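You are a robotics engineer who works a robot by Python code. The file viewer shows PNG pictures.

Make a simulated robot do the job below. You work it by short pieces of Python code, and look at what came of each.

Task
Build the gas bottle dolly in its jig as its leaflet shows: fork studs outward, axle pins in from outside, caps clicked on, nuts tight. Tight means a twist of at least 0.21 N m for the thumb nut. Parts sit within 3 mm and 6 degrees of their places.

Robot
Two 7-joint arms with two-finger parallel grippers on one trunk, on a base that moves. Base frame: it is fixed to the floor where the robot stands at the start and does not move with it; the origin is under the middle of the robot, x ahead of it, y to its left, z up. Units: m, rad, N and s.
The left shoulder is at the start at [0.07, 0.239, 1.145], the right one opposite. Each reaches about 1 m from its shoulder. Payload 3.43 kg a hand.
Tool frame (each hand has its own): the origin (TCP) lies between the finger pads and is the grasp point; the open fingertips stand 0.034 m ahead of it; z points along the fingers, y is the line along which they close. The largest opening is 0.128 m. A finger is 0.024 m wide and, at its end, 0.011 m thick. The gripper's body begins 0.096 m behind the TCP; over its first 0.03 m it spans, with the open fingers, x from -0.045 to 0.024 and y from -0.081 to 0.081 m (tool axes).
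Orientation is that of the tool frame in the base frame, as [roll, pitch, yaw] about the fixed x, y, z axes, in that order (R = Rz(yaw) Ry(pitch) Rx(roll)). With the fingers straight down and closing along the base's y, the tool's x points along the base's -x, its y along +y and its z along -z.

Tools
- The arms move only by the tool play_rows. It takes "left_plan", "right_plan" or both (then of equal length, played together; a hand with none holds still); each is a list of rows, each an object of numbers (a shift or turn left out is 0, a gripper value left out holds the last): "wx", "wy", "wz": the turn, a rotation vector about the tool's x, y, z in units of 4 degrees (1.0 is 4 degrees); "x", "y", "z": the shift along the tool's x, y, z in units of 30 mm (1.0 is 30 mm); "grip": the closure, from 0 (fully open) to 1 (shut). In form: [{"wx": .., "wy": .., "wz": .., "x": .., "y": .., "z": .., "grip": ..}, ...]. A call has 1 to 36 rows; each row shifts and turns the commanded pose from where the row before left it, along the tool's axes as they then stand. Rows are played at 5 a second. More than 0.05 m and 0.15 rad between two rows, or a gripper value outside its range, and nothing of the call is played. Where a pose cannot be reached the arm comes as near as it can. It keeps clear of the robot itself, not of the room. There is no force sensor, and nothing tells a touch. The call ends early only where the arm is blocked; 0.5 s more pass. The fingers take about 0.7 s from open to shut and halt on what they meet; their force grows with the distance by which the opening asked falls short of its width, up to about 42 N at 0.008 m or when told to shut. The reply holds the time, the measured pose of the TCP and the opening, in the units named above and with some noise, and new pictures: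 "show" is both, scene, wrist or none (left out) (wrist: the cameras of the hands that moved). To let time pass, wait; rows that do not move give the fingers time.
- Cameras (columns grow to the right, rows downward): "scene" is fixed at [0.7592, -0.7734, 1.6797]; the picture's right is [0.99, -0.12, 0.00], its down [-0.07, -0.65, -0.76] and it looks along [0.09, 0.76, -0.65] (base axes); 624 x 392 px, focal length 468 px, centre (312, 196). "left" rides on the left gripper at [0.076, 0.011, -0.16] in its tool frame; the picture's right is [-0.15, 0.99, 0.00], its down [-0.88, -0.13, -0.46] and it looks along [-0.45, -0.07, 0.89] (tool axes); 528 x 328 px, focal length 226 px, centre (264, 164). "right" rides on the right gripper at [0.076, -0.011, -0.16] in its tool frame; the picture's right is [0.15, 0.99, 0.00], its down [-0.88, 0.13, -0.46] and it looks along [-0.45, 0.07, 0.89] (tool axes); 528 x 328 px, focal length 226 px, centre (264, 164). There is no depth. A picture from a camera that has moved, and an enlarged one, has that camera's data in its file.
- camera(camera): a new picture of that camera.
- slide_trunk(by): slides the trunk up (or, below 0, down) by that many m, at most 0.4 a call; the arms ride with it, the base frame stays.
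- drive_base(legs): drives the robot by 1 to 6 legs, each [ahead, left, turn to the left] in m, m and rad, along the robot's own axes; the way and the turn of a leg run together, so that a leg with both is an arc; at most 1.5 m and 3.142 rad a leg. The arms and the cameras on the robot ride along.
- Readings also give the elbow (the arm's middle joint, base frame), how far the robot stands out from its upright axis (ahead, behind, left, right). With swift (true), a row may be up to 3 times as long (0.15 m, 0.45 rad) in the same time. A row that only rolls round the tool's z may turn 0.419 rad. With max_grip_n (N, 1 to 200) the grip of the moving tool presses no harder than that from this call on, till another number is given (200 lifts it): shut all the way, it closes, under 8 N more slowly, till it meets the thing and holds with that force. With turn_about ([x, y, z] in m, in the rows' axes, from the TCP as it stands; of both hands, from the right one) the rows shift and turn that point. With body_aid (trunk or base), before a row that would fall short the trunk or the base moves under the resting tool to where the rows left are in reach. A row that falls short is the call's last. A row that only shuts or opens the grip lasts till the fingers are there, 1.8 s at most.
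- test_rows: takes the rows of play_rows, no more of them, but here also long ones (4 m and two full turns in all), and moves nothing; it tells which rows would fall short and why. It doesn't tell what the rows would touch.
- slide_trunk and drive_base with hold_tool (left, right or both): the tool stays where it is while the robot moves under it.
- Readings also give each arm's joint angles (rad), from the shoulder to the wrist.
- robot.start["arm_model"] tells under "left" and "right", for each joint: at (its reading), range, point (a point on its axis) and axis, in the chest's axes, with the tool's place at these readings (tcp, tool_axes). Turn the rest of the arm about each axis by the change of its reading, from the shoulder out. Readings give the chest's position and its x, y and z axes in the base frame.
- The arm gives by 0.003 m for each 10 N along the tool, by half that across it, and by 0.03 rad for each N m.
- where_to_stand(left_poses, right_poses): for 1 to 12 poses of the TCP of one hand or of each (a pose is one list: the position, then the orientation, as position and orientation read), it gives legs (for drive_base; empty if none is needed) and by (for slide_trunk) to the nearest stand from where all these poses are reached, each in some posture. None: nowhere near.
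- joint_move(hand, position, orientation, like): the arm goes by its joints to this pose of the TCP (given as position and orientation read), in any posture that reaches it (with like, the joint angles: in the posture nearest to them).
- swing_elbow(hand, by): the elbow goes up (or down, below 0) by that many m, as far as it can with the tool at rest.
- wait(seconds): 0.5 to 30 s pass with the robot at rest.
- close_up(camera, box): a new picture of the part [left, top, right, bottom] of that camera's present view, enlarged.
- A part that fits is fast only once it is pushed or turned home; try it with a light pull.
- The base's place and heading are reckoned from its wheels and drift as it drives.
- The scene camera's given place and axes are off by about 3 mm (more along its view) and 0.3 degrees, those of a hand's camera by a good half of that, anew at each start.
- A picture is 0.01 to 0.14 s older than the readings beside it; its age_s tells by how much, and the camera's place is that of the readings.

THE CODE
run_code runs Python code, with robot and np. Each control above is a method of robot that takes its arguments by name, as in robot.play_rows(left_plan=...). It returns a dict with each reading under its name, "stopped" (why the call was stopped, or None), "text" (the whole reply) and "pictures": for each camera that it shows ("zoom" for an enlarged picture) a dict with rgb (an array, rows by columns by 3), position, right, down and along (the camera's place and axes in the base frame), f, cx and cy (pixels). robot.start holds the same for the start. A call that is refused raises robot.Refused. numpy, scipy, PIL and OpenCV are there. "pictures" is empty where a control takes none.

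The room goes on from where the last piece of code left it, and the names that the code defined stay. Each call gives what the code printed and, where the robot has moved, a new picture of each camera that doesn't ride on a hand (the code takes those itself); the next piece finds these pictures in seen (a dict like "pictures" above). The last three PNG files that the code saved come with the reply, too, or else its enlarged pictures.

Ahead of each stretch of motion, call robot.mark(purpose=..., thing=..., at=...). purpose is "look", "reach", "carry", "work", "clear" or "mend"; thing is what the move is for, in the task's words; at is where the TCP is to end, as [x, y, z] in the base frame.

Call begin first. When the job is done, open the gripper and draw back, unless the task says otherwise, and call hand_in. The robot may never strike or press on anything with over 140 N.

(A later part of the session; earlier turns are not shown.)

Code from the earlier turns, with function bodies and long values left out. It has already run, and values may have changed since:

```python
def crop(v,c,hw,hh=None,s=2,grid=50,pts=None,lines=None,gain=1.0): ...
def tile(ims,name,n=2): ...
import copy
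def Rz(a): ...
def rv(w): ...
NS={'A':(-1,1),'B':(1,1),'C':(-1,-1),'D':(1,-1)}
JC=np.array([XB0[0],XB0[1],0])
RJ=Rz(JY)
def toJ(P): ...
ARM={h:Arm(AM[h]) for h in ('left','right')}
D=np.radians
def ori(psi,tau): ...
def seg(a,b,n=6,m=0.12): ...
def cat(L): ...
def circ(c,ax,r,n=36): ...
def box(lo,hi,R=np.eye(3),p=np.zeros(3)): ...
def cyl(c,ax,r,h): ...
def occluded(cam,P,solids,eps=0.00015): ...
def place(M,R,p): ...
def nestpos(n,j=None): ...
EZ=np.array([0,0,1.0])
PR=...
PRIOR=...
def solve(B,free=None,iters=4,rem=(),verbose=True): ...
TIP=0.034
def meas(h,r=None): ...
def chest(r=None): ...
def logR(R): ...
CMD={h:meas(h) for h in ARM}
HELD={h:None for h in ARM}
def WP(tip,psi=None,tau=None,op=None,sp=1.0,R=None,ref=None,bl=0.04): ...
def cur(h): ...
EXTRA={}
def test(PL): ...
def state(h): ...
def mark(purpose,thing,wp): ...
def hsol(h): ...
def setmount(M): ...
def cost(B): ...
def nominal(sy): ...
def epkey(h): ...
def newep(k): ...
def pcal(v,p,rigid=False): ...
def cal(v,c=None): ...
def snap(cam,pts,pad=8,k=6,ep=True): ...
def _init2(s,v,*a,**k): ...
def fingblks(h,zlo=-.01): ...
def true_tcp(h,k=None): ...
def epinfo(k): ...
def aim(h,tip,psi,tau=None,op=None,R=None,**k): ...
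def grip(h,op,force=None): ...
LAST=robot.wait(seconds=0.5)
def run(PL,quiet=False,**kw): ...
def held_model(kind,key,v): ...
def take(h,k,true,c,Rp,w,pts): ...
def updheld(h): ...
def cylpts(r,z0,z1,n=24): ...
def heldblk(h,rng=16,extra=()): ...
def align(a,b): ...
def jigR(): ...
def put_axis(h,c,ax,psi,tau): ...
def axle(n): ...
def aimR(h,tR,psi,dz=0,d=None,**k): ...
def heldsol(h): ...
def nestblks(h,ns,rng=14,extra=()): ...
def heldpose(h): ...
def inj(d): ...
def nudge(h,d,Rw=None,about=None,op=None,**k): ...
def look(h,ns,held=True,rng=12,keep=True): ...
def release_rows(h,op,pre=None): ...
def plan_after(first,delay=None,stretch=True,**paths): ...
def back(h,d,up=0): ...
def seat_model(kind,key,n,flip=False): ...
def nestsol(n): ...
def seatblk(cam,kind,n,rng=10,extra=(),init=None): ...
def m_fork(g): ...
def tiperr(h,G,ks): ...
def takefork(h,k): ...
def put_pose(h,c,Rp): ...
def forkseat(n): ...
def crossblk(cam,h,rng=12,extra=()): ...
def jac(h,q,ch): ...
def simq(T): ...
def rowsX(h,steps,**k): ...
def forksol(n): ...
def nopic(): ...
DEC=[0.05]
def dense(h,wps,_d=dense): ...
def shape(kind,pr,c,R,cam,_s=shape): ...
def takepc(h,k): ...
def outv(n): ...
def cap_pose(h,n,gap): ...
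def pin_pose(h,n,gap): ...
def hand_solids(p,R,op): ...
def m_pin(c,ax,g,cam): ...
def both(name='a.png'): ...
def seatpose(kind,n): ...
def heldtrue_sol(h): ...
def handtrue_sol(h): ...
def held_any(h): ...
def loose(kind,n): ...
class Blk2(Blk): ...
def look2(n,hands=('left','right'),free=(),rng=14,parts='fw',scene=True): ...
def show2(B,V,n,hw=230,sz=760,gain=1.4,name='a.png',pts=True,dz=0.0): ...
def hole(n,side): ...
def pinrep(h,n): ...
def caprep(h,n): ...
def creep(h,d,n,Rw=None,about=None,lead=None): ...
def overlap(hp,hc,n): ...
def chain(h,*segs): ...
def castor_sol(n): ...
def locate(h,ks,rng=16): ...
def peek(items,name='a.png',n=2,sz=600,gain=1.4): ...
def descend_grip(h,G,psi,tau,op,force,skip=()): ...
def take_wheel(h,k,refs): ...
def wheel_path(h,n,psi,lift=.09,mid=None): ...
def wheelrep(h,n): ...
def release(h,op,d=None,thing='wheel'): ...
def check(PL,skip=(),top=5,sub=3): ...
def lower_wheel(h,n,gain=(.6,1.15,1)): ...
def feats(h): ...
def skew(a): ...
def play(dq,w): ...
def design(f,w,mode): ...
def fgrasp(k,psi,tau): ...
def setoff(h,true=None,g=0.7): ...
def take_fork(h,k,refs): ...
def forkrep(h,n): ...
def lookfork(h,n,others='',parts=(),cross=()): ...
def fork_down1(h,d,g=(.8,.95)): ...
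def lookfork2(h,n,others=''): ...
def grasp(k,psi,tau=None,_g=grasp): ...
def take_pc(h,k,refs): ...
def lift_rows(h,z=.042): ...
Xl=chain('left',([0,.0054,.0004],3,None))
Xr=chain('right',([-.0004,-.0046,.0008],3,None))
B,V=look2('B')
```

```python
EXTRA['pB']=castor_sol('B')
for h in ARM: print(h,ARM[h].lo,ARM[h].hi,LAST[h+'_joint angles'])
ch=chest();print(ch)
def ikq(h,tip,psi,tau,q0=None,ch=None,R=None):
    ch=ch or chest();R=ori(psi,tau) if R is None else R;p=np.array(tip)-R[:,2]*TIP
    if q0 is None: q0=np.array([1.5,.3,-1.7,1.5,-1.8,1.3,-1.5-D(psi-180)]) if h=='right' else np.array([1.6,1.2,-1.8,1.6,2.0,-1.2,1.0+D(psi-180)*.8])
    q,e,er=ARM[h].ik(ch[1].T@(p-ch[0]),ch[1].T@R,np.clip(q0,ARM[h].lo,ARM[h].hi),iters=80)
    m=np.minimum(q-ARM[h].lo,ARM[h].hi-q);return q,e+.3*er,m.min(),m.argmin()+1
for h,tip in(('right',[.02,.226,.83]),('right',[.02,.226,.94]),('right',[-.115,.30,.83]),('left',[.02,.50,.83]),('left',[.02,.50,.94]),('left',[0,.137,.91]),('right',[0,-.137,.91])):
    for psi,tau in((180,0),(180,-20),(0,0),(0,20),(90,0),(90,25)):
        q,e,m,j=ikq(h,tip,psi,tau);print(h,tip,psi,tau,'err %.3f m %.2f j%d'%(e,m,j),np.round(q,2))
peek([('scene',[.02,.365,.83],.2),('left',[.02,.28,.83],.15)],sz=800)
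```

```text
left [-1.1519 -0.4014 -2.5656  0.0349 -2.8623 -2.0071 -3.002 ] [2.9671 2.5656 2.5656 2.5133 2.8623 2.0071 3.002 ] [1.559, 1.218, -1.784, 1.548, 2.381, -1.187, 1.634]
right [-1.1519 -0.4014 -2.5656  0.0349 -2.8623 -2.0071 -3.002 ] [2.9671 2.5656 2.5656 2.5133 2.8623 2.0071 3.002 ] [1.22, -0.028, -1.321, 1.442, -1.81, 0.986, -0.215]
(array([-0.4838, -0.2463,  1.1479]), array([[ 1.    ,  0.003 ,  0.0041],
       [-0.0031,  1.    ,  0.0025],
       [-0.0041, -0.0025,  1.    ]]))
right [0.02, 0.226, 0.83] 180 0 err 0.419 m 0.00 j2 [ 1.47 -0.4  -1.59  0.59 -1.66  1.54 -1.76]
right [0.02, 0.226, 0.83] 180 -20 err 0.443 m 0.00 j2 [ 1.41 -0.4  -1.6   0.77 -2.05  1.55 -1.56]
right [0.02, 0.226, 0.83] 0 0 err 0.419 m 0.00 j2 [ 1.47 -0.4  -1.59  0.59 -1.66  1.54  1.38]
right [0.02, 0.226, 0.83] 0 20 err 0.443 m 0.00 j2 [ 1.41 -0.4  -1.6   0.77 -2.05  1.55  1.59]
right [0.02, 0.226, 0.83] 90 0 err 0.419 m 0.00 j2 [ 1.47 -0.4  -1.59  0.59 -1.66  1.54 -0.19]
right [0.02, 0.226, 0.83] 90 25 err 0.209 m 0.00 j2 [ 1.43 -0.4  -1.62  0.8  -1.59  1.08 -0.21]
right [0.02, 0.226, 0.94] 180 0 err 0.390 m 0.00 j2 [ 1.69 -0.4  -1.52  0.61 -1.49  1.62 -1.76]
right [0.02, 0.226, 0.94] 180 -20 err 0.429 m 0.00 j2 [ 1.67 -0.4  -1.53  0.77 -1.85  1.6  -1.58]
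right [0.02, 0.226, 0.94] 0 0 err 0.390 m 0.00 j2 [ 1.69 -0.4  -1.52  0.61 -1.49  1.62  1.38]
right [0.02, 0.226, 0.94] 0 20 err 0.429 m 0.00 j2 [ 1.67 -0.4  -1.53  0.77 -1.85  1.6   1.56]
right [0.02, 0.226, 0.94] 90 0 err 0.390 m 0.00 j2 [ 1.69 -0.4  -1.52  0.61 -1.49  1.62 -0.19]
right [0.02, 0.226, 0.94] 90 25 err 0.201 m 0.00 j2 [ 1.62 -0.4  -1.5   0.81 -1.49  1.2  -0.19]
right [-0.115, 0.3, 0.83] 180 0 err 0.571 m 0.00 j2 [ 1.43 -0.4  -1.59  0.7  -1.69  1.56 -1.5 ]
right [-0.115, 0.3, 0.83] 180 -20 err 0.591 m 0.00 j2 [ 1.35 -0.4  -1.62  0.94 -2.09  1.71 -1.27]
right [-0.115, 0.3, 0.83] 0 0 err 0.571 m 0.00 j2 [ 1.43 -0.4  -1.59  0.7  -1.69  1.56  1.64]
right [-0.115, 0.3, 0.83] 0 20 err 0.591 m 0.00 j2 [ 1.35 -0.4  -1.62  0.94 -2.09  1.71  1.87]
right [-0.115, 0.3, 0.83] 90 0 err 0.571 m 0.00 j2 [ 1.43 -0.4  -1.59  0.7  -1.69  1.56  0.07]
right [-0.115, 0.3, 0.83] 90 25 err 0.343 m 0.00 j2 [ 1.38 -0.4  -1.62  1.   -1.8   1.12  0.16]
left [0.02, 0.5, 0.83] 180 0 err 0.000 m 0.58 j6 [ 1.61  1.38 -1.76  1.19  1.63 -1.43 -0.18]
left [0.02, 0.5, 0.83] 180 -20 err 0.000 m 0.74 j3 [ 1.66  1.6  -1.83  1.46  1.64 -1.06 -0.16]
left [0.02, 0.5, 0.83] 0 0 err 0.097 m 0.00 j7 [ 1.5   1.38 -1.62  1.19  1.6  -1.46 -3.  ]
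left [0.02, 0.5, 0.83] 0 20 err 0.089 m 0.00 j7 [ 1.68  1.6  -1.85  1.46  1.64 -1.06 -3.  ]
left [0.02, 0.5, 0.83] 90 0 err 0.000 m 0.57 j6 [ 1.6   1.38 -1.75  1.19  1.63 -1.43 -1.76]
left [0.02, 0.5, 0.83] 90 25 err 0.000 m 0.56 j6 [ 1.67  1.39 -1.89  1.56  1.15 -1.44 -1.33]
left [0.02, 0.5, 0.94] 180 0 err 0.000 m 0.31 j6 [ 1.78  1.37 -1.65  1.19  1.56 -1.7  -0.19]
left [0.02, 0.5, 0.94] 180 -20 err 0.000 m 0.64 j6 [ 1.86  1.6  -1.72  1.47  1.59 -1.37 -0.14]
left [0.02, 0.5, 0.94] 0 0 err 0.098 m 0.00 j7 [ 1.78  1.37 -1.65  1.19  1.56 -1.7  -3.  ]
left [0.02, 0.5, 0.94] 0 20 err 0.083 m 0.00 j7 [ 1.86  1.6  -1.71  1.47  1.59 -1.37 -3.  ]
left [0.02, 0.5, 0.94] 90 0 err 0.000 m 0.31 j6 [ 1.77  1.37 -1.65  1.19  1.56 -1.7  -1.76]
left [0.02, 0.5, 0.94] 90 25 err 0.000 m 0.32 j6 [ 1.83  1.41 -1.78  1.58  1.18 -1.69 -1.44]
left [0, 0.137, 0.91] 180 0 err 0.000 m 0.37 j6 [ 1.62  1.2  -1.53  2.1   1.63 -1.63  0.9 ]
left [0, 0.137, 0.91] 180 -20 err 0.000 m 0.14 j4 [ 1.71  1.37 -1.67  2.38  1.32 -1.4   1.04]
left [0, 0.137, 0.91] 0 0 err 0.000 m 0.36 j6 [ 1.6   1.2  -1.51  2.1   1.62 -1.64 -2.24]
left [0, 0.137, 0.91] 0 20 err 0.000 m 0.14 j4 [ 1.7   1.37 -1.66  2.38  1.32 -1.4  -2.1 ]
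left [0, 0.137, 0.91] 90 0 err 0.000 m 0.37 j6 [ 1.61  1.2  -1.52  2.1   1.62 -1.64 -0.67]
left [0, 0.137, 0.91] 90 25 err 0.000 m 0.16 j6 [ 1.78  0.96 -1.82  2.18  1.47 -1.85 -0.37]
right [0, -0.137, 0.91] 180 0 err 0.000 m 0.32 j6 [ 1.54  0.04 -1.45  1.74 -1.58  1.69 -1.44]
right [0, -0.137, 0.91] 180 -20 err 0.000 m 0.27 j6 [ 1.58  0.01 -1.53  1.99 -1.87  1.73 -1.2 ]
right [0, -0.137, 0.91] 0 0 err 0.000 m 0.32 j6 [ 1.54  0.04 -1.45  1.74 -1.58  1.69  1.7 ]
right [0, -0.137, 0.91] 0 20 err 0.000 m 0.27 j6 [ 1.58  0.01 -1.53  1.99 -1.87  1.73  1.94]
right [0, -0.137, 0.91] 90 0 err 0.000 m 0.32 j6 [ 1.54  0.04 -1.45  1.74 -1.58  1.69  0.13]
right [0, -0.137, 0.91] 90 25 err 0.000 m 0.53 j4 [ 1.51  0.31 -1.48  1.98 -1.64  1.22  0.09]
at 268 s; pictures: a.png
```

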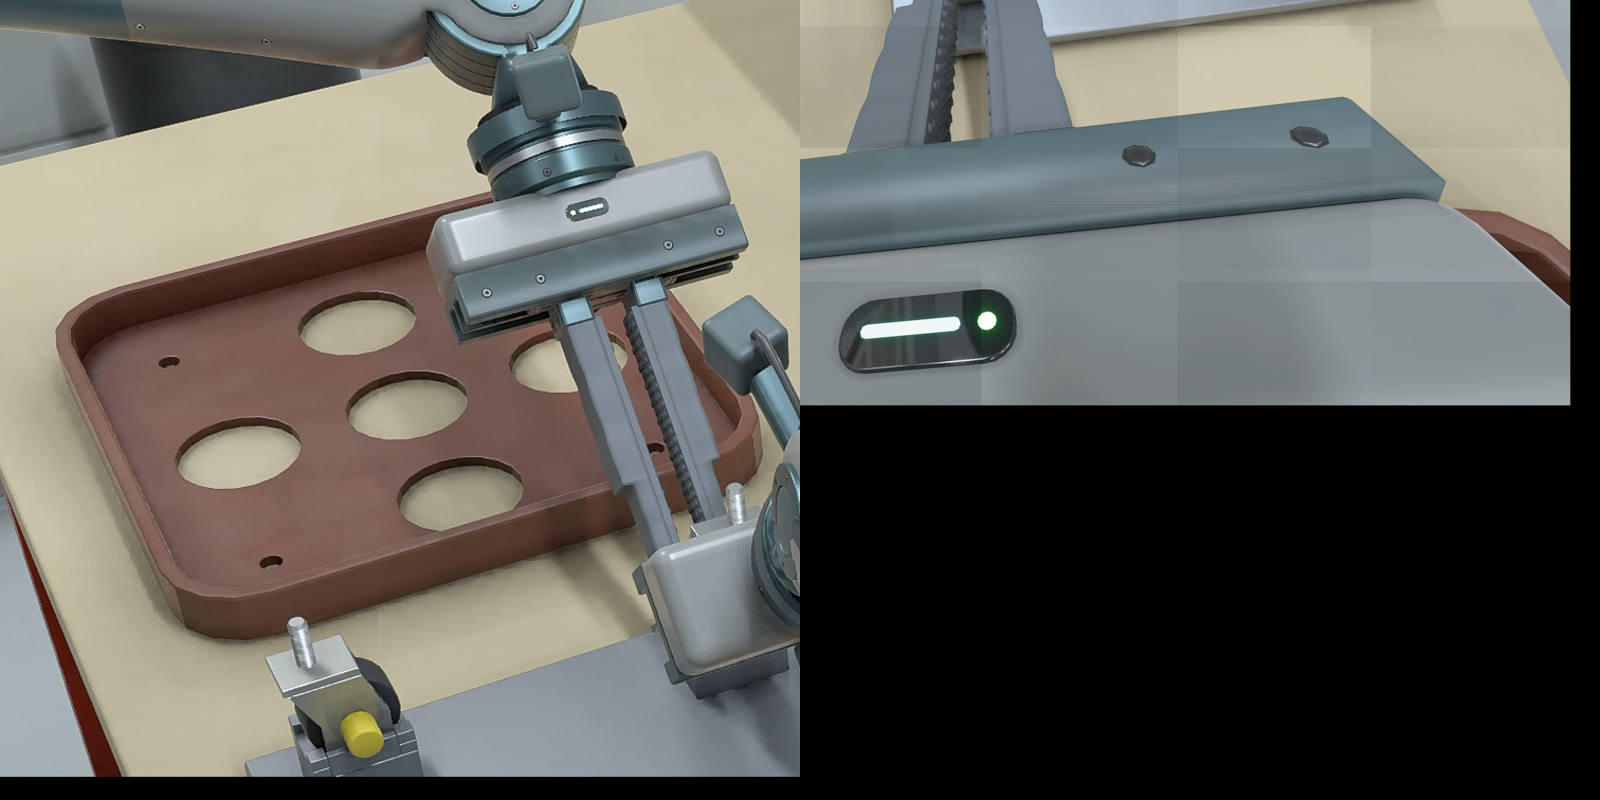

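```python
ch0=chest()
def margin(h,tip,psi,tau,ch):
    best=None
    for q0 in ([1.5,.3,-1.7,1.5,-1.8,1.3,-1.5-D(psi-180)] if h=='right' else [1.6,.8,-1.7,1.6,1.8,-1.4,1.0+D(psi-180)*.9],):
        q,e,m,j=ikq(h,tip,psi,tau,np.array(q0),ch)
    return q,e,m,j
for b,du,dz in((0.0,0,0),(0.04,0,0),(0.08,0,0),(0.12,0,0)):
    ch=(np.array([ch0[0][0]+du,b,1.145+dz]),np.eye(3));print('--- b',b)
    for nm,h,tip,psi,tau in(('deckR','right',[.02,.226,.83],180,0),('deckRup','right',[.02,.226,.95],180,0),('deckL','left',[.02,.503,.83],180,0),('putL','left',[0,.137,.93],180,0),('putR','right',[0,-.137,.93],180,0),
        ('n3','right',[.345,-.512,.838],170,-30),('n3b','right',[.345,-.512,.838],155,-32),('n2','right',[.342,-.344,.838],170,-30),('n1','right',[.149,-.51,.834],180,0),('n0','right',[.133,-.349,.834],180,0),
        ('A','right',[-.095,.093,.92],90,0),('B','right',[.095,.093,.92],90,0),('C','right',[-.095,-.097,.92],90,0),('D','right',[.095,-.097,.92],90,0),
        ('Btilt','right',[.095,.093,.92],190,-30),('Btilt','right',[.095,.093,.92],100,-30),('Dtilt','right',[.095,-.097,.92],200,-30),('Dtilt','right',[.095,-.097,.92],110,-30),('Al','left',[-.095,.093,.92],180,0),('n0l','left',[.133,-.349,.834],160,0)):
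        q,e,m,j=margin(h,tip,psi,tau,ch);print('  %-8s'%nm,'err %.3f m %.2f j%d'%(e,m,j),np.round(q,2))
```

```text
--- b 0.0
  deckR    err 0.000 m 0.17 j2 [ 1.51 -0.23 -1.63  1.35 -1.61  1.51 -1.56]
  deckRup  err 0.000 m 0.16 j2 [ 1.6  -0.24 -1.4   1.33 -1.57  1.73 -1.56]
  deckL    err 0.000 m 0.56 j6 [ 1.57  1.33 -1.7   1.86  1.53 -1.45  0.54]
  putL     err 0.000 m 0.29 j6 [ 1.56  0.63 -1.4   2.13  1.66 -1.72  1.51]
  putR     err 0.000 m 0.29 j6 [ 1.56  0.63 -1.4   2.13 -1.49  1.72 -1.64]
  n3       err 0.000 m 0.41 j7 [ 1.52  0.86 -1.72  1.13 -1.79  0.93 -2.59]
  n3b      err 0.000 m 0.81 j3 [ 1.54  0.83 -1.76  1.18 -1.97  1.01 -2.18]
  n2       err 0.000 m 0.83 j7 [ 1.53  0.71 -1.72  1.37 -1.99  1.07 -2.17]
  n1       err 0.000 m 0.21 j7 [ 1.53  1.05 -1.63  1.4  -1.57  1.48 -2.79]
  n0       err 0.000 m 0.52 j6 [ 1.52  0.91 -1.62  1.68 -1.61  1.49 -2.37]
  A        err 0.000 m 0.30 j6 [ 1.55  0.04 -1.43  2.03 -1.52  1.71  0.42]
  B        err 0.000 m 0.30 j6 [ 1.56  0.06 -1.43  1.47 -1.6   1.71 -0.16]
  C        err 0.000 m 0.14 j4 [ 1.54  0.52 -1.39  2.38 -1.46  1.7   0.29]
  D        err 0.000 m 0.30 j6 [ 1.55  0.48 -1.43  1.79 -1.55  1.71 -0.27]
  Btilt    err 0.000 m 0.34 j6 [ 1.52  0.13 -1.5   1.95 -2.11  1.67 -1.55]
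  Btilt    err 0.000 m 0.12 j6 [ 1.73 -0.27 -1.79  1.17 -1.5   1.88 -0.36]
  Dtilt    err 0.000 m 0.27 j4 [ 1.51  0.67 -1.48  2.25 -2.06  1.47 -1.91]
  Dtilt    err 0.000 m 0.13 j6 [ 1.73  0.22 -1.76  1.77 -1.64  1.88 -0.41]
  Al       err 0.000 m 0.14 j4 [ 1.54  0.51 -1.39  2.37  1.68 -1.7   1.86]
  n0l      err 0.348 m 0.00 j2 [ 1.45 -0.4  -1.7   0.03  1.64 -1.55  0.14]
--- b 0.04
  deckR    err 0.000 m 0.27 j2 [ 1.52 -0.13 -1.64  1.48 -1.61  1.5  -1.53]
  deckRup  err 0.000 m 0.26 j2 [ 1.59 -0.14 -1.4   1.46 -1.56  1.74 -1.53]
  deckL    err 0.000 m 0.55 j6 [ 1.56  1.28 -1.69  1.93  1.52 -1.46  0.65]
  putL     err 0.000 m 0.29 j6 [ 1.56  0.53 -1.4   2.1   1.65 -1.72  1.57]
  putR     err 0.000 m 0.29 j6 [ 1.56  0.73 -1.39  2.16 -1.48  1.72 -1.71]
  n3       err 0.000 m 0.28 j7 [ 1.53  0.88 -1.74  1.04 -1.7   0.9  -2.72]
  n3b      err 0.000 m 0.71 j7 [ 1.54  0.85 -1.76  1.11 -1.91  0.97 -2.29]
  n2       err 0.000 m 0.75 j7 [ 1.53  0.76 -1.72  1.34 -1.96  1.03 -2.25]
  n1       err 0.000 m 0.10 j7 [ 1.53  1.07 -1.63  1.31 -1.57  1.48 -2.9 ]
  n0       err 0.000 m 0.52 j6 [ 1.53  0.97 -1.62  1.64 -1.6   1.49 -2.47]
  A        err 0.000 m 0.30 j6 [ 1.55  0.13 -1.42  2.12 -1.51  1.71  0.42]
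  B        err 0.000 m 0.30 j6 [ 1.55  0.15 -1.43  1.56 -1.58  1.71 -0.16]
  C        err 0.000 m 0.09 j4 [ 1.54  0.64 -1.38  2.42 -1.45  1.7   0.21]
  D        err 0.000 m 0.30 j6 [ 1.55  0.57 -1.43  1.82 -1.55  1.71 -0.32]
  Btilt    err 0.000 m 0.34 j6 [ 1.52  0.23 -1.5   2.03 -2.11  1.66 -1.56]
  Btilt    err 0.000 m 0.13 j6 [ 1.74 -0.16 -1.79  1.31 -1.5   1.88 -0.32]
  Dtilt    err 0.000 m 0.24 j4 [ 1.51  0.77 -1.48  2.27 -2.04  1.42 -1.98]
  Dtilt    err 0.000 m 0.13 j6 [ 1.73  0.31 -1.76  1.84 -1.67  1.87 -0.43]
  Al       err 0.000 m 0.20 j4 [ 1.54  0.4  -1.4   2.32  1.67 -1.7   1.92]
  n0l      err 0.468 m 0.00 j2 [ 1.48 -0.4  -1.7   0.03  1.64 -1.53  0.46]
--- b 0.08
  deckR    err 0.000 m 0.36 j2 [ 1.52 -0.04 -1.64  1.59 -1.61  1.5  -1.51]
  deckRup  err 0.000 m 0.26 j6 [ 1.59 -0.05 -1.39  1.58 -1.55  1.75 -1.51]
  deckL    err 0.000 m 0.52 j4 [ 1.55  1.23 -1.68  1.99  1.51 -1.46  0.77]
  putL     err 0.000 m 0.29 j6 [ 1.56  0.44 -1.4   2.05  1.64 -1.72  1.62]
  putR     err 0.000 m 0.29 j6 [ 1.56  0.83 -1.39  2.17 -1.48  1.72 -1.8 ]
  n3       err 0.000 m 0.13 j7 [ 1.52  0.88 -1.73  0.92 -1.61  0.89 -2.87]
  n3b      err 0.000 m 0.59 j7 [ 1.53  0.87 -1.76  1.01 -1.84  0.93 -2.41]
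  n2       err 0.000 m 0.66 j7 [ 1.53  0.81 -1.72  1.29 -1.92  1.   -2.34]
  n1       err 0.003 m 0.00 j7 [ 1.52  1.08 -1.62  1.21 -1.56  1.48 -3.  ]
  n0       err 0.000 m 0.44 j7 [ 1.53  1.01 -1.63  1.59 -1.59  1.48 -2.56]
  A        err 0.000 m 0.30 j6 [ 1.55  0.23 -1.41  2.2  -1.5   1.7   0.4 ]
  B        err 0.000 m 0.30 j6 [ 1.55  0.24 -1.43  1.64 -1.57  1.71 -0.17]
  C        err 0.000 m 0.06 j4 [ 1.54  0.76 -1.37  2.45 -1.45  1.7   0.12]
  D        err 0.000 m 0.30 j6 [ 1.55  0.65 -1.43  1.84 -1.55  1.7  -0.38]
  Btilt    err 0.000 m 0.35 j6 [ 1.52  0.33 -1.49  2.1  -2.1   1.65 -1.59]
  Btilt    err 0.000 m 0.13 j6 [ 1.74 -0.07 -1.79  1.43 -1.51  1.88 -0.3 ]
  Dtilt    err 0.000 m 0.23 j4 [ 1.51  0.88 -1.48  2.28 -2.02  1.37 -2.06]
  Dtilt    err 0.000 m 0.13 j6 [ 1.73  0.4  -1.76  1.9  -1.69  1.87 -0.46]
  Al       err 0.000 m 0.26 j4 [ 1.55  0.3  -1.41  2.25  1.65 -1.7   1.96]
  n0l      err 0.357 m 0.00 j2 [ 1.52 -0.4  -1.7   0.44  1.64 -1.48  0.81]
--- b 0.12
  deckR    err 0.000 m 0.46 j2 [ 1.52  0.06 -1.64  1.69 -1.62  1.5  -1.5 ]
  deckRup  err 0.000 m 0.26 j6 [ 1.59  0.05 -1.39  1.68 -1.53  1.75 -1.5 ]
  deckL    err 0.000 m 0.48 j4 [ 1.54  1.16 -1.67  2.04  1.51 -1.47  0.88]
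  putL     err 0.000 m 0.29 j6 [ 1.56  0.34 -1.41  1.99  1.63 -1.72  1.66]
  putR     err 0.000 m 0.29 j6 [ 1.56  0.93 -1.4   2.17 -1.48  1.71 -1.89]
  n3       err 0.013 m 0.00 j7 [ 1.48  0.86 -1.66  0.77 -1.55  0.9  -3.  ]
  n3b      err 0.000 m 0.44 j7 [ 1.52  0.86 -1.76  0.89 -1.75  0.89 -2.56]
  n2       err 0.000 m 0.56 j7 [ 1.53  0.84 -1.72  1.24 -1.87  0.97 -2.44]
  n1       err 0.039 m 0.00 j7 [ 1.5   1.08 -1.59  1.09 -1.56  1.49 -3.  ]
  n0       err 0.000 m 0.34 j7 [ 1.53  1.05 -1.63  1.54 -1.59  1.48 -2.66]
  A        err 0.000 m 0.24 j4 [ 1.55  0.33 -1.41  2.27 -1.48  1.7   0.37]
  B        err 0.000 m 0.30 j6 [ 1.55  0.33 -1.43  1.7  -1.57  1.71 -0.2 ]
  C        err 0.000 m 0.05 j4 [ 1.54  0.88 -1.37  2.46 -1.44  1.7   0.01]
  D        err 0.000 m 0.30 j6 [ 1.55  0.74 -1.42  1.86 -1.54  1.7  -0.45]
  Btilt    err 0.000 m 0.35 j4 [ 1.52  0.43 -1.49  2.16 -2.1   1.63 -1.62]
  Btilt    err 0.000 m 0.13 j6 [ 1.74  0.03 -1.78  1.53 -1.53  1.88 -0.29]
  Dtilt    err 0.000 m 0.23 j4 [ 1.52  0.98 -1.49  2.28 -1.99  1.32 -2.15]
  Dtilt    err 0.000 m 0.14 j6 [ 1.74  0.49 -1.77  1.94 -1.72  1.87 -0.51]
  Al       err 0.000 m 0.30 j6 [ 1.55  0.2  -1.42  2.17  1.64 -1.7   1.98]
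  n0l      err 0.407 m 0.00 j2 [ 1.52 -0.4  -1.73  0.44  1.66 -1.46  0.86]
at 268 s; pictures: none, as the robot has not moved
```

```python
# dg: half size, rim thickness, total height, floor thickness, stud half pitch, stud hole r, big pitch, big r
PR['dg']=np.array([.140,.006,.026,.004,.095,.0047,.072,.025]);PR['deck']=np.array([.020,.365,.8213,0,0,-.0058])
def deck_local(g):
    a,t,H,f,s,r,b,rb=g;E={};L=a-.04
    for k in range(4):
        Rk=Rz(k*np.pi/2);pl=lambda e:(e[0]@Rk.T,e[1]@Rk.T)
        E['to',k]=pl(seg([a,-L,H],[a,L,H],14,.02));E['ti',k]=pl(seg([a-t,-L,H],[a-t,L,H],14,.02))
        E['bo',k]=pl(seg([a,-L,0],[a,L,0],14,.02));E['fi',k]=pl(seg([a-t,-L,f],[a-t,L,f],14,.02))
        E['st',k]=circ(Rk@[s,s,f],EZ,r,24);E['sb',k]=circ(Rk@[s,s,0],EZ,r,24)
        E['gt',k]=circ(Rk@[b,0,f],EZ,rb,32);E['gb',k]=circ(Rk@[b,0,0],EZ,rb,32)
    E['gt',4]=circ([0,0,f],EZ,rb,32);E['gb',4]=circ([0,0,0],EZ,rb,32)
    S=[box([a-t,-a+.01,0],[a,a-.01,H],Rz(k*np.pi/2)) for k in range(4)]
    return E,S
def deck_pose(pr=None,key='deck'):
    x=(pr or PR)[key];return x[:3],rv(x[3:])
def deck_model(cam,kinds,key='deck',sel=None):
    c,R=deck_pose(key=key);o=(cam-c)@R;g=PR['dg'];E,S=deck_local(g);M={}
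    for (k,i),(P,T) in E.items():
        if k not in kinds or (sel and not sel(k,i)): continue
        m=np.ones(len(P),bool);n=Rz(i*np.pi/2)[:,0]
        if k=='bo': m&=(o@n>g[0]+.01)
        if k=='fi': m&=(o@n<g[0]-g[1]-.01)
        if k in('sb','gb'):
            Q=P+(o-P)*(g[3]/(o[2]-P[:,2]))[:,None];m&=np.linalg.norm(Q[:,:2]-P.mean(0)[:2],axis=1)<(g[5] if k=='sb' else g[7])-.0004
        if m.any(): M[k,i]=m
    def fn(pr,cam):
        c,R=deck_pose(pr,key);E,S=deck_local(pr['dg'])
        return place((cat([(E[k][0][m],E[k][1][m]) for k,m in M.items()]),S),R,c)
    return [key,'dg'],fn
def deckpts(z=(0,.03),a=.145):
    c,R=deck_pose();return np.array([c+R@[x*a,y*a,h] for x in(-1,1) for y in(-1,1) for h in z])
vS=snap('scene',deckpts(),2);Vc=cal(vS)
k,fn=deck_model(Vc.pos,('to','ti','bo','fi','st','gt','gb'));(P,T),S=fn(PR,Vc.pos);P=P[~occluded(Vc.pos,P,S+hsol('left')+hsol('right'))]
tile([crop(Vc,[.02,.365,.83],380,260,s=2,grid=0,pts=list(Vc.proj(P)),gain=1.4)],'a.png',1)
```

```text
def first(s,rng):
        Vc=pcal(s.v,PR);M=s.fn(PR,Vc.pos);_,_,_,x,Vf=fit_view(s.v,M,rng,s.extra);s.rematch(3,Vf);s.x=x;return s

at 268 s; pictures: a.png
```

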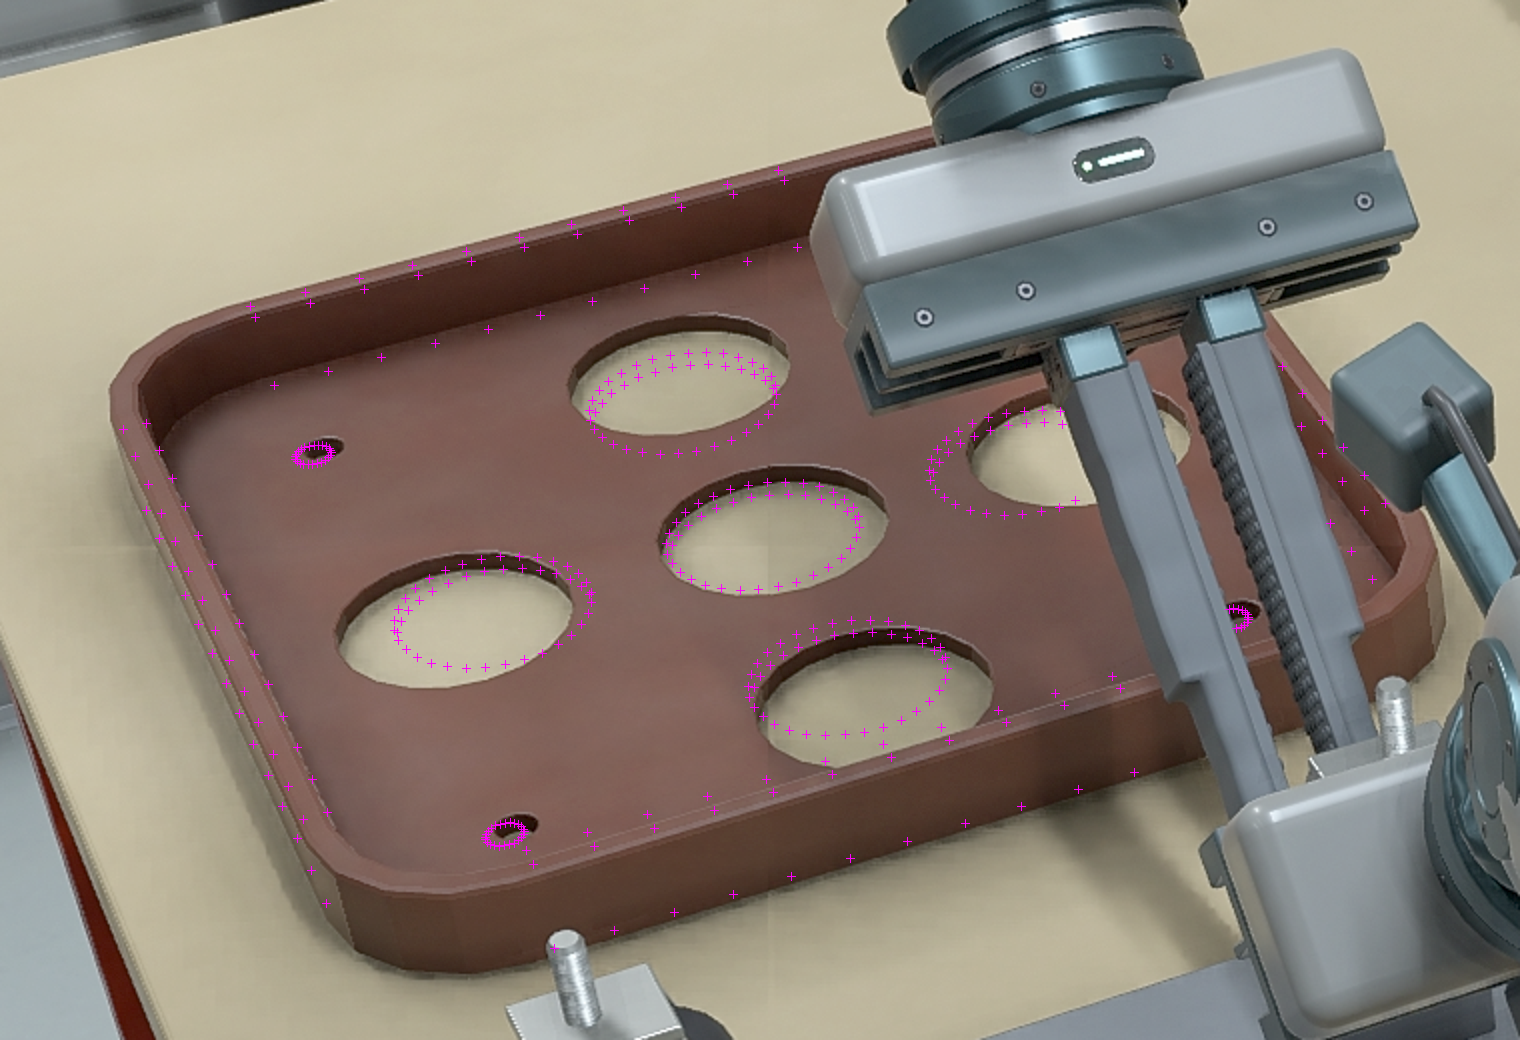

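```python
PR['dg']=np.array([.145,.007,.028,.006,.095,.0057,.085,.029]);PR['deck']=np.array([.0235,.365,.8213,0,0,-.0058])
PRIOR['deck']=(PR['deck'].copy(),np.array([.005,.005,.0004,.001,.001,.02]));PRIOR['dg']=(PR['dg'].copy(),np.array([.004,.002,.003,.002,.0002,.001,.003,.002]))
ex=hsol('left')+hsol('right')+[cyl(axle('A')+[-.012,0,.04],EZ,.005,.03),cyl(axle('B')+[.012,0,.04],EZ,.005,.03),box([.085,0,1.0],[.11,.03,1.04])]
def deckblks(v,groups,rng,ex=(),sig=.5,key='deck'):
    out=[];pos=pcal(v,PR).pos
    for kinds in groups:
        b=Blk2(v,key+':'+'+'.join(kinds),deck_model(pos,kinds,key),extra=list(ex),sig=sig).rematch(rng);out.append(b)
    return out
Bs=deckblks(vS,[('gt',),('st',),('to',),('bo',)],5,ex)
solve(Bs,free=['deck','dg'],rem=(4,3))
Bs=deckblks(vS,[('gt',),('gb',),('st',),('to',),('ti',),('bo',),('fi',)],2.5,ex)
solve(Bs,free=['deck','dg'],rem=(2,2))
k,fn=deck_model(Vc.pos,('to','ti','bo','fi','st','gt','gb'));(P,T),S=fn(PR,Vc.pos);P=P[~occluded(Vc.pos,P,S+ex)]
tile([crop(Vc,[.02,.365,.83],380,260,s=2,grid=0,pts=list(Vc.proj(P)),gain=1.4)],'a.png',1)
```

```text
deck [ 23.08 366.67 821.3   -0.75  -0.03  -5.14] +- [0.17 0.65 0.39 0.72 0.82 1.01]
dg [144.75   7.    24.51   3.89  94.96   5.08  84.95  29.85] +- [0.16 2.   0.25 0.23 0.12 0.14 0.23 0.14]
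s:deck:gt:144:0.18 s:deck:st:62:0.18 s:deck:to:42:0.35 s:deck:bo:25:0.05
deck [ 22.77 364.54 821.23   0.07  -0.01  -5.16] +- [0.14 0.62 0.39 0.55 0.76 0.86]
dg [144.51   7.54  26.09   5.43  94.85   5.05  84.78  29.84] +- [0.13 0.15 0.18 0.18 0.12 0.13 0.16 0.12]
s:deck:gt:144:0.19 s:deck:gb:68:0.17 s:deck:st:61:0.14 s:deck:to:41:0.63 s:deck:ti:43:0.24 s:deck:bo:20:0.12 s:deck:fi:15:0.15
at 268 s; pictures: a.png
```

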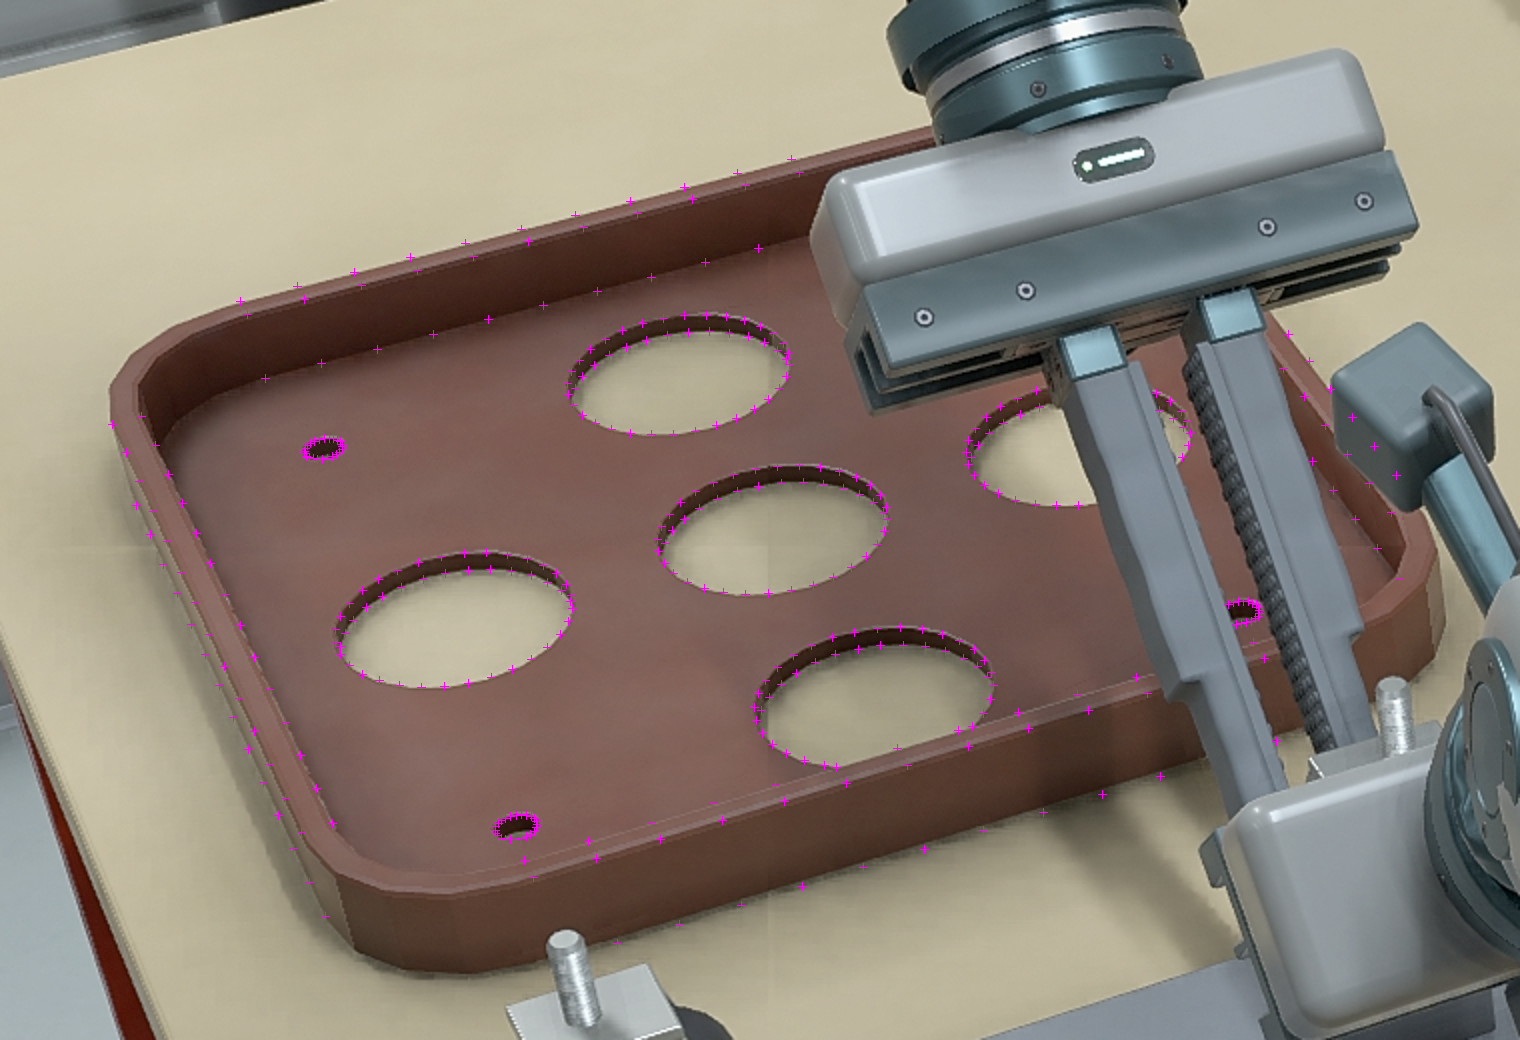

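```python
first={h:release_rows(h,.028) for h in('left','right')}
HELD['left']=HELD['right']=None
DRV=np.array([-.012,.258,0])
def rimgrasp(h,z=.0088):
    c,R=deck_pose();g=PR['dg'];return c+R@[0,(g[0]-.004)*(1 if h=='left' else -1),z]
psiD=180+np.degrees(PR['deck'][5])
tl=rimgrasp('left')-DRV;tr=rimgrasp('right')-DRV;tl[2]=tr[2]=.935
DEC[0]=.09
L=[nudge('left',back('left',.035,.012),op=.028,sp=.5,bl=.02),WP(tl,psiD,0,.032)]
Rr=[nudge('right',back('right',.035,.012),op=.028,sp=.5,bl=.02),WP(tr,psiD,0,.032)]
PL=plan_after(first,left=L,right=Rr)
check(PL,skip=('pB',));print(len(PL['left']));test(PL)
print(RJ,JC,LAST['robot x, y, heading'])
```

```text
left rows 57 ikerr 0.0000 margin (0.24, 6, 31) q [ 1.63  1.29 -1.48  1.83  1.62 -1.71  0.55] | fB:1.6@0 B:5.2@2 wB:5.2@2 plate:26.5@2 table:36.5@2
right rows 57 ikerr 0.0000 margin (0.16, 2, 38) q [ 1.58 -0.21 -1.42  1.34 -1.59  1.71 -1.59] | fB:2.4@0 wB:6.2@2 B:6.7@2 plate:27.8@2 fD:29.0@0
  between arms 35 mm @0
19
  test: every row is in reach
[[ 0.93   -0.3675  0.    ]
 [ 0.3675  0.93    0.    ]
 [ 0.      0.      1.    ]] [0.6429 0.1404 0.    ] [0.2807, -0.2695, 0.376]
at 268 s; pictures: scene
```

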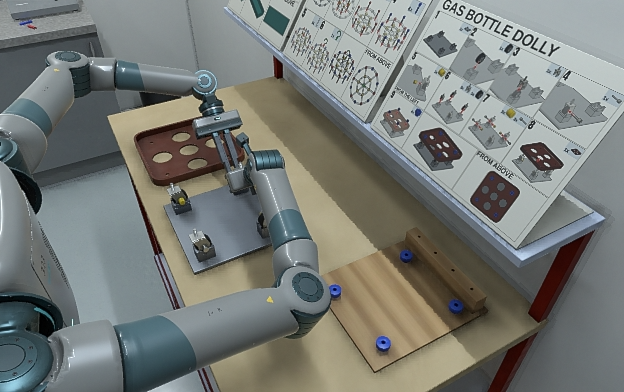

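```python
mark('clear','cap',Rr[0]);run(PL)
peek([('scene',axle('B'),.04),('right',axle('B'),.045),('left',axle('B'),.045),('right',axle('D'),.045)],n=4,sz=400)
```

```text
clock 272.5 chest z 1.1439
left tip [ 32.9 248.  936.4] psi/tau [179.7  -0.1] off mm [-2.58  1.    1.4 ] off mrad [ 2.6 -1.   0.4] open 0.0316 q [1.864, 1.297, -1.754, 1.85, 1.669, -1.644, 0.548]
right tip [ 33.1 -33.2 937.9] psi/tau [179.5  -0.2] off mm [-0.97  0.73  2.9 ] off mrad [-2.6 -3.  -3.6] open 0.0315 q [1.618, -0.208, -1.447, 1.354, -1.557, 1.693, -1.569]
at 273 s; pictures: scene, a.png
```

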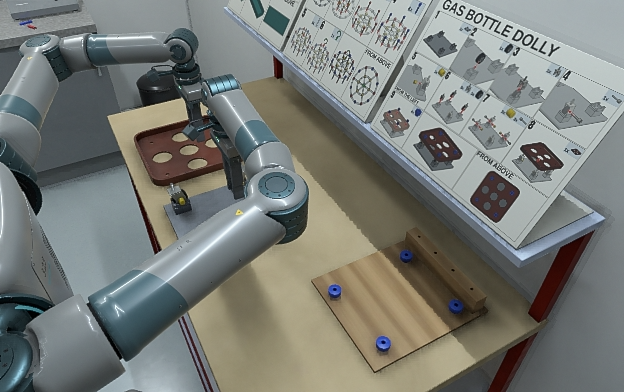

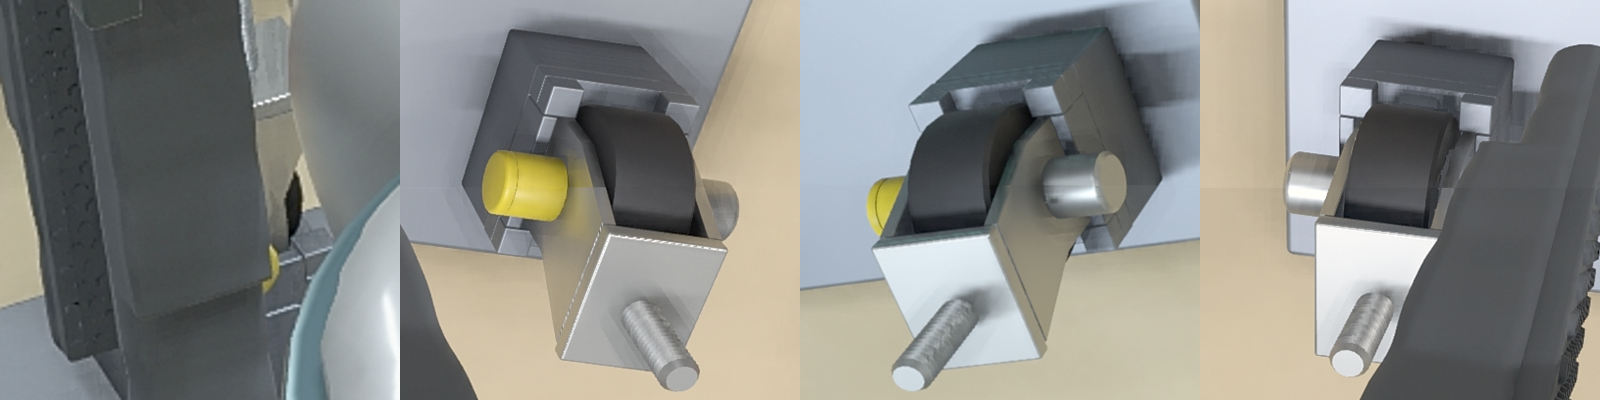

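```python
def castsol(n,me=''):
    S=[]
    if me!='n': S+=nestsol(n)
    for kind in 'fw':
        if kind!=me: S+=shape(kind,PR,*seatpose(kind,n),np.array([0,0,2.]))[1]
    return S+castor_sol(n)
def castblks(h,ns,rng=14,ex=(),parts='nf'):
    out=[];hs=hsol('left')+hsol('right')+list(ex)
    for n in ns:
        pts=[nestpos(n,PR['jig'])+[a*.030,b*.017,c] for a in(-1,1) for b in(-1,1) for c in(.06,-.034)]
        v=snap(h,pts,2)
        for p in parts:
            b=Blk2(v,n,extra=castsol(n,'n')+hs) if p=='n' else Blk2(v,'f'+n,seat_model('f','f'+n,n),extra=castsol(n,'f')+hs)
            Vc=pcal(v,PR);(P,T),S=b.fn(PR,Vc.pos);vis=~occluded(Vc.pos,P,list(S)+b.extra);q=Vc.proj(P[vis]);H_,W_=v.rgb.shape[:2]
            if ((q[:,0]>3)&(q[:,1]>3)&(q[:,0]<W_-3)&(q[:,1]<H_-3)).sum()>=14: out.append(b.first(rng))
    return out
for n in NS: loose('f',n)
Bj=castblks('right','ABCD')+castblks('left','AB')
solve(Bj,free=[epkey('left'),epkey('right')]+['f'+n for n in NS],rem=(3,2.5))
for h in ARM: epinfo(epkey(h))
def studtop(n):
    c,R=seatpose('f',n);g=PR['fork'];return c+R@[g[4],0,g[3]+g[5]]
print(PR['fork'])
for n in NS: print(n,inj(studtop(n)-np.r_[PR['jig'][:2],0]))
vL=snap('left',deckpts(),2)
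Bd=deckblks(vL,[('gt',),('st',)],8,hsol('left'));solve(Bd,free=['deck'],rem=(4,3))
Bd=deckblks(vL,[('gt',),('gb',),('st',),('to',),('ti',),('fi',)],4,hsol('left'))
PRIOR['dg']=(PR['dg'].copy(),np.array([.001,.001,.002,.001,.0002,.0005,.001,.001]))
solve(Bd+Bs[:5]+Bs[6:],free=['deck','dg'],rem=(3,2.5))
```

```text
ep_r_272.5 [ 1.72  0.57  0.15 -0.63  0.5   0.43] +- [0.22 0.19 0.09 0.66 0.69 0.34]
fA [ 0.65  0.    0.08  5.43 -2.21 -1.18] +- [0.05 0.11 0.09 2.49 1.37 2.47]
fB [-0.38  0.44  0.35  1.54  0.61 -6.65] +- [0.09 0.11 0.1  2.81 2.38 3.47]
fC [-0.04 -0.47  0.12  4.76 -6.02 -0.09] +- [0.11 0.12 0.38 4.11 8.45 3.42]
fD [-0.18  0.32 -0.   -1.16  1.19  0.45] +- [0.28 0.17 0.37 3.85 6.52 5.46]
ep_l_272.5 [-0.05 -0.27  0.26  0.31 -0.89 -0.18] +- [0.36 0.35 0.2  0.91 1.19 0.77]
r:A:59:0.57 r:fA:52:0.55 r:B:68:0.23 r:fB:79:0.37 r:C:48:0.61 r:fC:25:0.27 r:D:40:0.42 r:fD:39:0.28 l:A:67:0.66 l:fA:65:0.55 l:B:67:0.48 l:fB:70:0.51
ep_l_272.5 true-reading [0.39 0.15 0.19] [-0.9  1.4  0.2] true-cam [-0.21 -0.2  -0.38] [-0.8  0.4 -0.2] true-cmd [-2.19  1.15  1.59] [1.7 0.4 0.6]
ep_r_272.5 true-reading [ 0.63 -1.23 -1.03] [-0.4 -0.7 -1.9] true-cam [0.44 1.91 0.17] [ 0.7 -0.5 -0.2] true-cmd [-0.34 -0.51  1.87] [-3.  -3.6 -5.5]
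[-0.0057  0.0258  0.0127  0.0416  0.012   0.064   0.0139  0.0098  0.0139  0.0172  0.0033  0.0036]
A [-94.57  94.45 965.2 ]
B [ 94.66  95.2  965.5 ]
C [-95.65 -95.97 965.2 ]
D [ 94.92 -94.56 965.14]
deck [ 23.1  366.72 820.46  -0.3    0.67  -4.37] +- [0.05 0.06 0.14 0.87 0.89 0.42]
l:deck:gt:147:0.64 l:deck:st:52:0.95
deck [ 23.28 367.06 819.8    0.15   0.31  -5.42] +- [0.04 0.05 0.13 0.46 0.52 0.3 ]
dg [144.34   7.07  25.85   5.14  94.92   5.25  84.92  29.86] +- [0.08 0.06 0.13 0.12 0.05 0.04 0.06 0.04]
l:deck:gt:147:0.68 l:deck:gb:74:0.27 l:deck:st:52:0.37 l:deck:to:37:0.49 l:deck:ti:37:0.46 l:deck:fi:37:0.30 s:deck:gt:144:0.18 s:deck:gb:68:0.24 s:deck:st:62:0.27 s:deck:to:41:0.28 s:deck:ti:43:0.25 s:deck:fi:15:0.11
at 273 s; pictures: 2845_zoom.png, 2846_zoom.png, 2847_zoom.png
```

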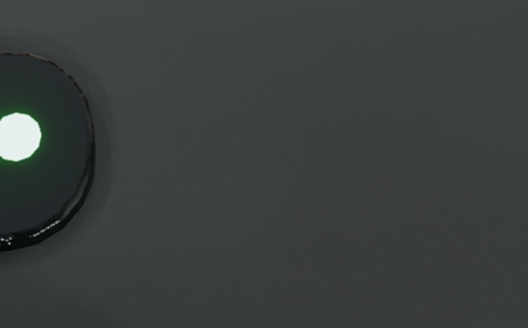

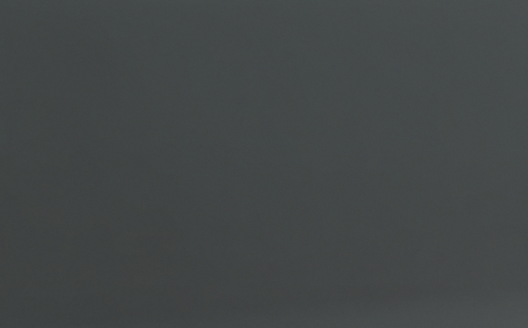

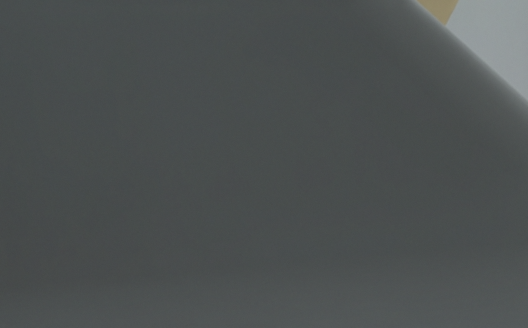

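```python
def studtop(n):
    c,R=seatpose('f',n);g=PR['fork'];return c+R@[g[4],0,g[5]]
JC0,RJ0=JC.copy(),RJ.copy()
def inJ(v):
    o=copy.copy(v);jc,rj=(JC0,RJ0) if v.cam=='scene' else (JC,RJ);o.pos=(v.pos-jc)@rj;o.R=rj.T@v.R;return o
OLD=LAST;CMDold=dict(CMD);OFFold={h:true_tcp(h) for h in ARM}
DRV=np.array([-.012,rimgrasp('right')[1]-cur('right')['x'][1],0]);print(DRV)
g=rimgrasp('right');g[2]=.935
mark('reach','deck',WP(g,psiD,0))
r=robot.drive_base(legs=[[float(DRV[0]),float(DRV[1]),0.0]]);print(r['stopped'],r['robot x, y, heading'],r['clock'])
LAST=robot.wait(seconds=0.5);print(LAST['robot x, y, heading'],LAST['chest position'])
for h in ARM: print(h,meas(h)[0]-meas(h,OLD)[0],logR(meas(h)[1]@meas(h,OLD)[1].T))
```

```text
[-0.012   0.2607  0.    ]
None [0.1798, -0.0401, 0.374] 275.2
[0.1798, -0.0402, 0.374] [0.1806, -0.0381, 1.1444]
left [-0.0102  0.2506  0.    ] [-0.002  0.003 -0.002]
right [-0.0102  0.2483 -0.0022] [ 0.     0.002 -0.006]
at 276 s; pictures: scene
```

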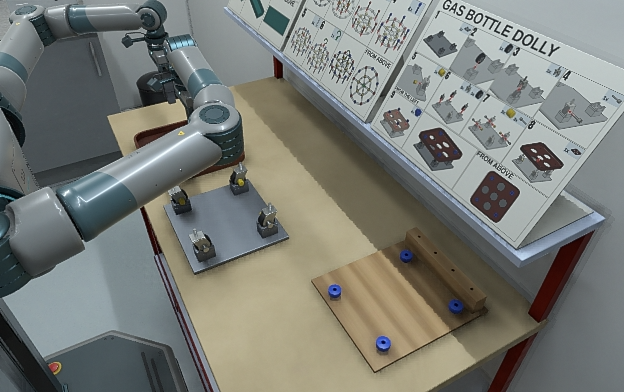

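```python
def basepose(r): x,y,a=r['robot x, y, heading'];return np.array([x,y,0]),Rz(a)
b0,B0=basepose(OLD);b1,B1=basepose(LAST)
CMDb={}
for h in ARM:
    p,R=CMDold[h];pb=JC0+RJ0@p;Rb=RJ0@R;CMDb[h]=(b1+B1@B0.T@(pb-b0),B1@B0.T@Rb)
def setcmd():
    for h in ARM: CMD[h]=(toJ(CMDb[h][0]),RJ.T@CMDb[h][1])
setcmd()
for h in ARM: state(h)
for h in ARM:
    k=epkey(h);PRIOR[k]=(PRIOR[k][0],np.r_[[.006]*3,[.004]*3])
hs=hsol('left')+hsol('right')
vD={h:snap(h,deckpts(),2) for h in ARM}
Bj=castblks('right','AB',rng=40)
Bd=[Blk2(vD[h],'deck:gt',deck_model(pcal(vD[h],PR).pos,('gt','st')),extra=hs).first(40) for h in ARM]
solve(Bj+Bd,free=[epkey(h) for h in ARM],rem=(4,3))
Bd=sum([deckblks(vD[h],[('gt',),('gb',),('st',),('to',),('ti',)],3,hs) for h in ARM],[])
solve(Bj+Bd,free=[epkey(h) for h in ARM],rem=(3,))
for h in ARM: epinfo(epkey(h))
def showblks(B,name='a.png',W=780):
    ims=[];vs=list({id(b.v):b.v for b in B}.values())
    for v in vs:
        Vc=pcal(v,PR);Q=np.vstack([Vc.proj(b.fn(PR,Vc.pos)[0][0][b.idx]) for b in B if b.v is v and len(b.idx)]);hw=int(np.ptp(Q,axis=0).max()/2+20)
        ims.append(crop(Vc,(Q.max(0)+Q.min(0))/2,hw,s=W/2/hw,grid=0,pts=Q,gain=1.4))
    tile(ims,name,2)
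showblks(Bd)
```

```text
left tip [ 22.6 498.6 936.4] psi/tau [179.6   0.1] off mm [-4.32  2.24  1.4 ] off mrad [0.6 2.  0.4] open 0.0316 q [1.864, 1.297, -1.754, 1.848, 1.669, -1.644, 0.548]
right tip [ 22.8 215.1 935.7] psi/tau [179.2  -0.1] off mm [-2.15 -0.22  0.7 ] off mrad [-2.6 -1.  -7.6] open 0.0315 q [1.618, -0.208, -1.447, 1.354, -1.557, 1.693, -1.569]
ep_r_275.7 [ 2.51 -0.14 -0.39 -1.28  1.98 -1.87] +- [0.12 0.19 0.07 0.62 0.34 0.24]
ep_l_275.7 [ 1.7   0.11 -0.02 -0.68  0.52 -1.39] +- [0.45 0.58 0.33 1.53 1.38 0.8 ]
r:A:47:0.57 r:fA:23:0.40 r:B:67:0.55 r:fB:70:0.29 l:deck:gt:244:0.41 r:deck:gt:231:0.44
ep_r_275.7 [ 2.48 -0.04 -0.42 -1.07  2.13 -1.67] +- [0.09 0.13 0.05 0.41 0.24 0.16]
ep_l_275.7 [ 1.35 -0.15  0.06 -1.47  0.87 -1.36] +- [0.22 0.31 0.16 0.79 0.69 0.43]
r:A:46:0.54 r:fA:23:0.40 r:B:67:0.57 r:fB:70:0.34 l:deck:gt:148:0.55 l:deck:gb:71:0.39 l:deck:st:96:0.53 l:deck:to:42:0.63 l:deck:ti:45:0.19 r:deck:gt:160:0.49 r:deck:gb:79:0.42 r:deck:st:71:0.60 r:deck:to:42:0.67 r:deck:ti:45:0.50
ep_l_275.7 true-reading [ 0.95  1.53 -0.07] [ 0.6 -1.5  1.3] true-cam [ 0.41  1.46 -0.01] [-0.1 -1.5  1.6] true-cmd [-3.37  3.77  1.33] [1.2 0.5 1.7]
ep_r_275.7 true-reading [0.93 3.01 0.88] [-0.8 -1.3  2.8] true-cam [-0.41  2.86  0.42] [ 1.3 -0.9  2.5] true-cmd [-1.22  2.79  1.58] [-3.4 -2.2 -4.8]
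at 276 s; pictures: a.png
```

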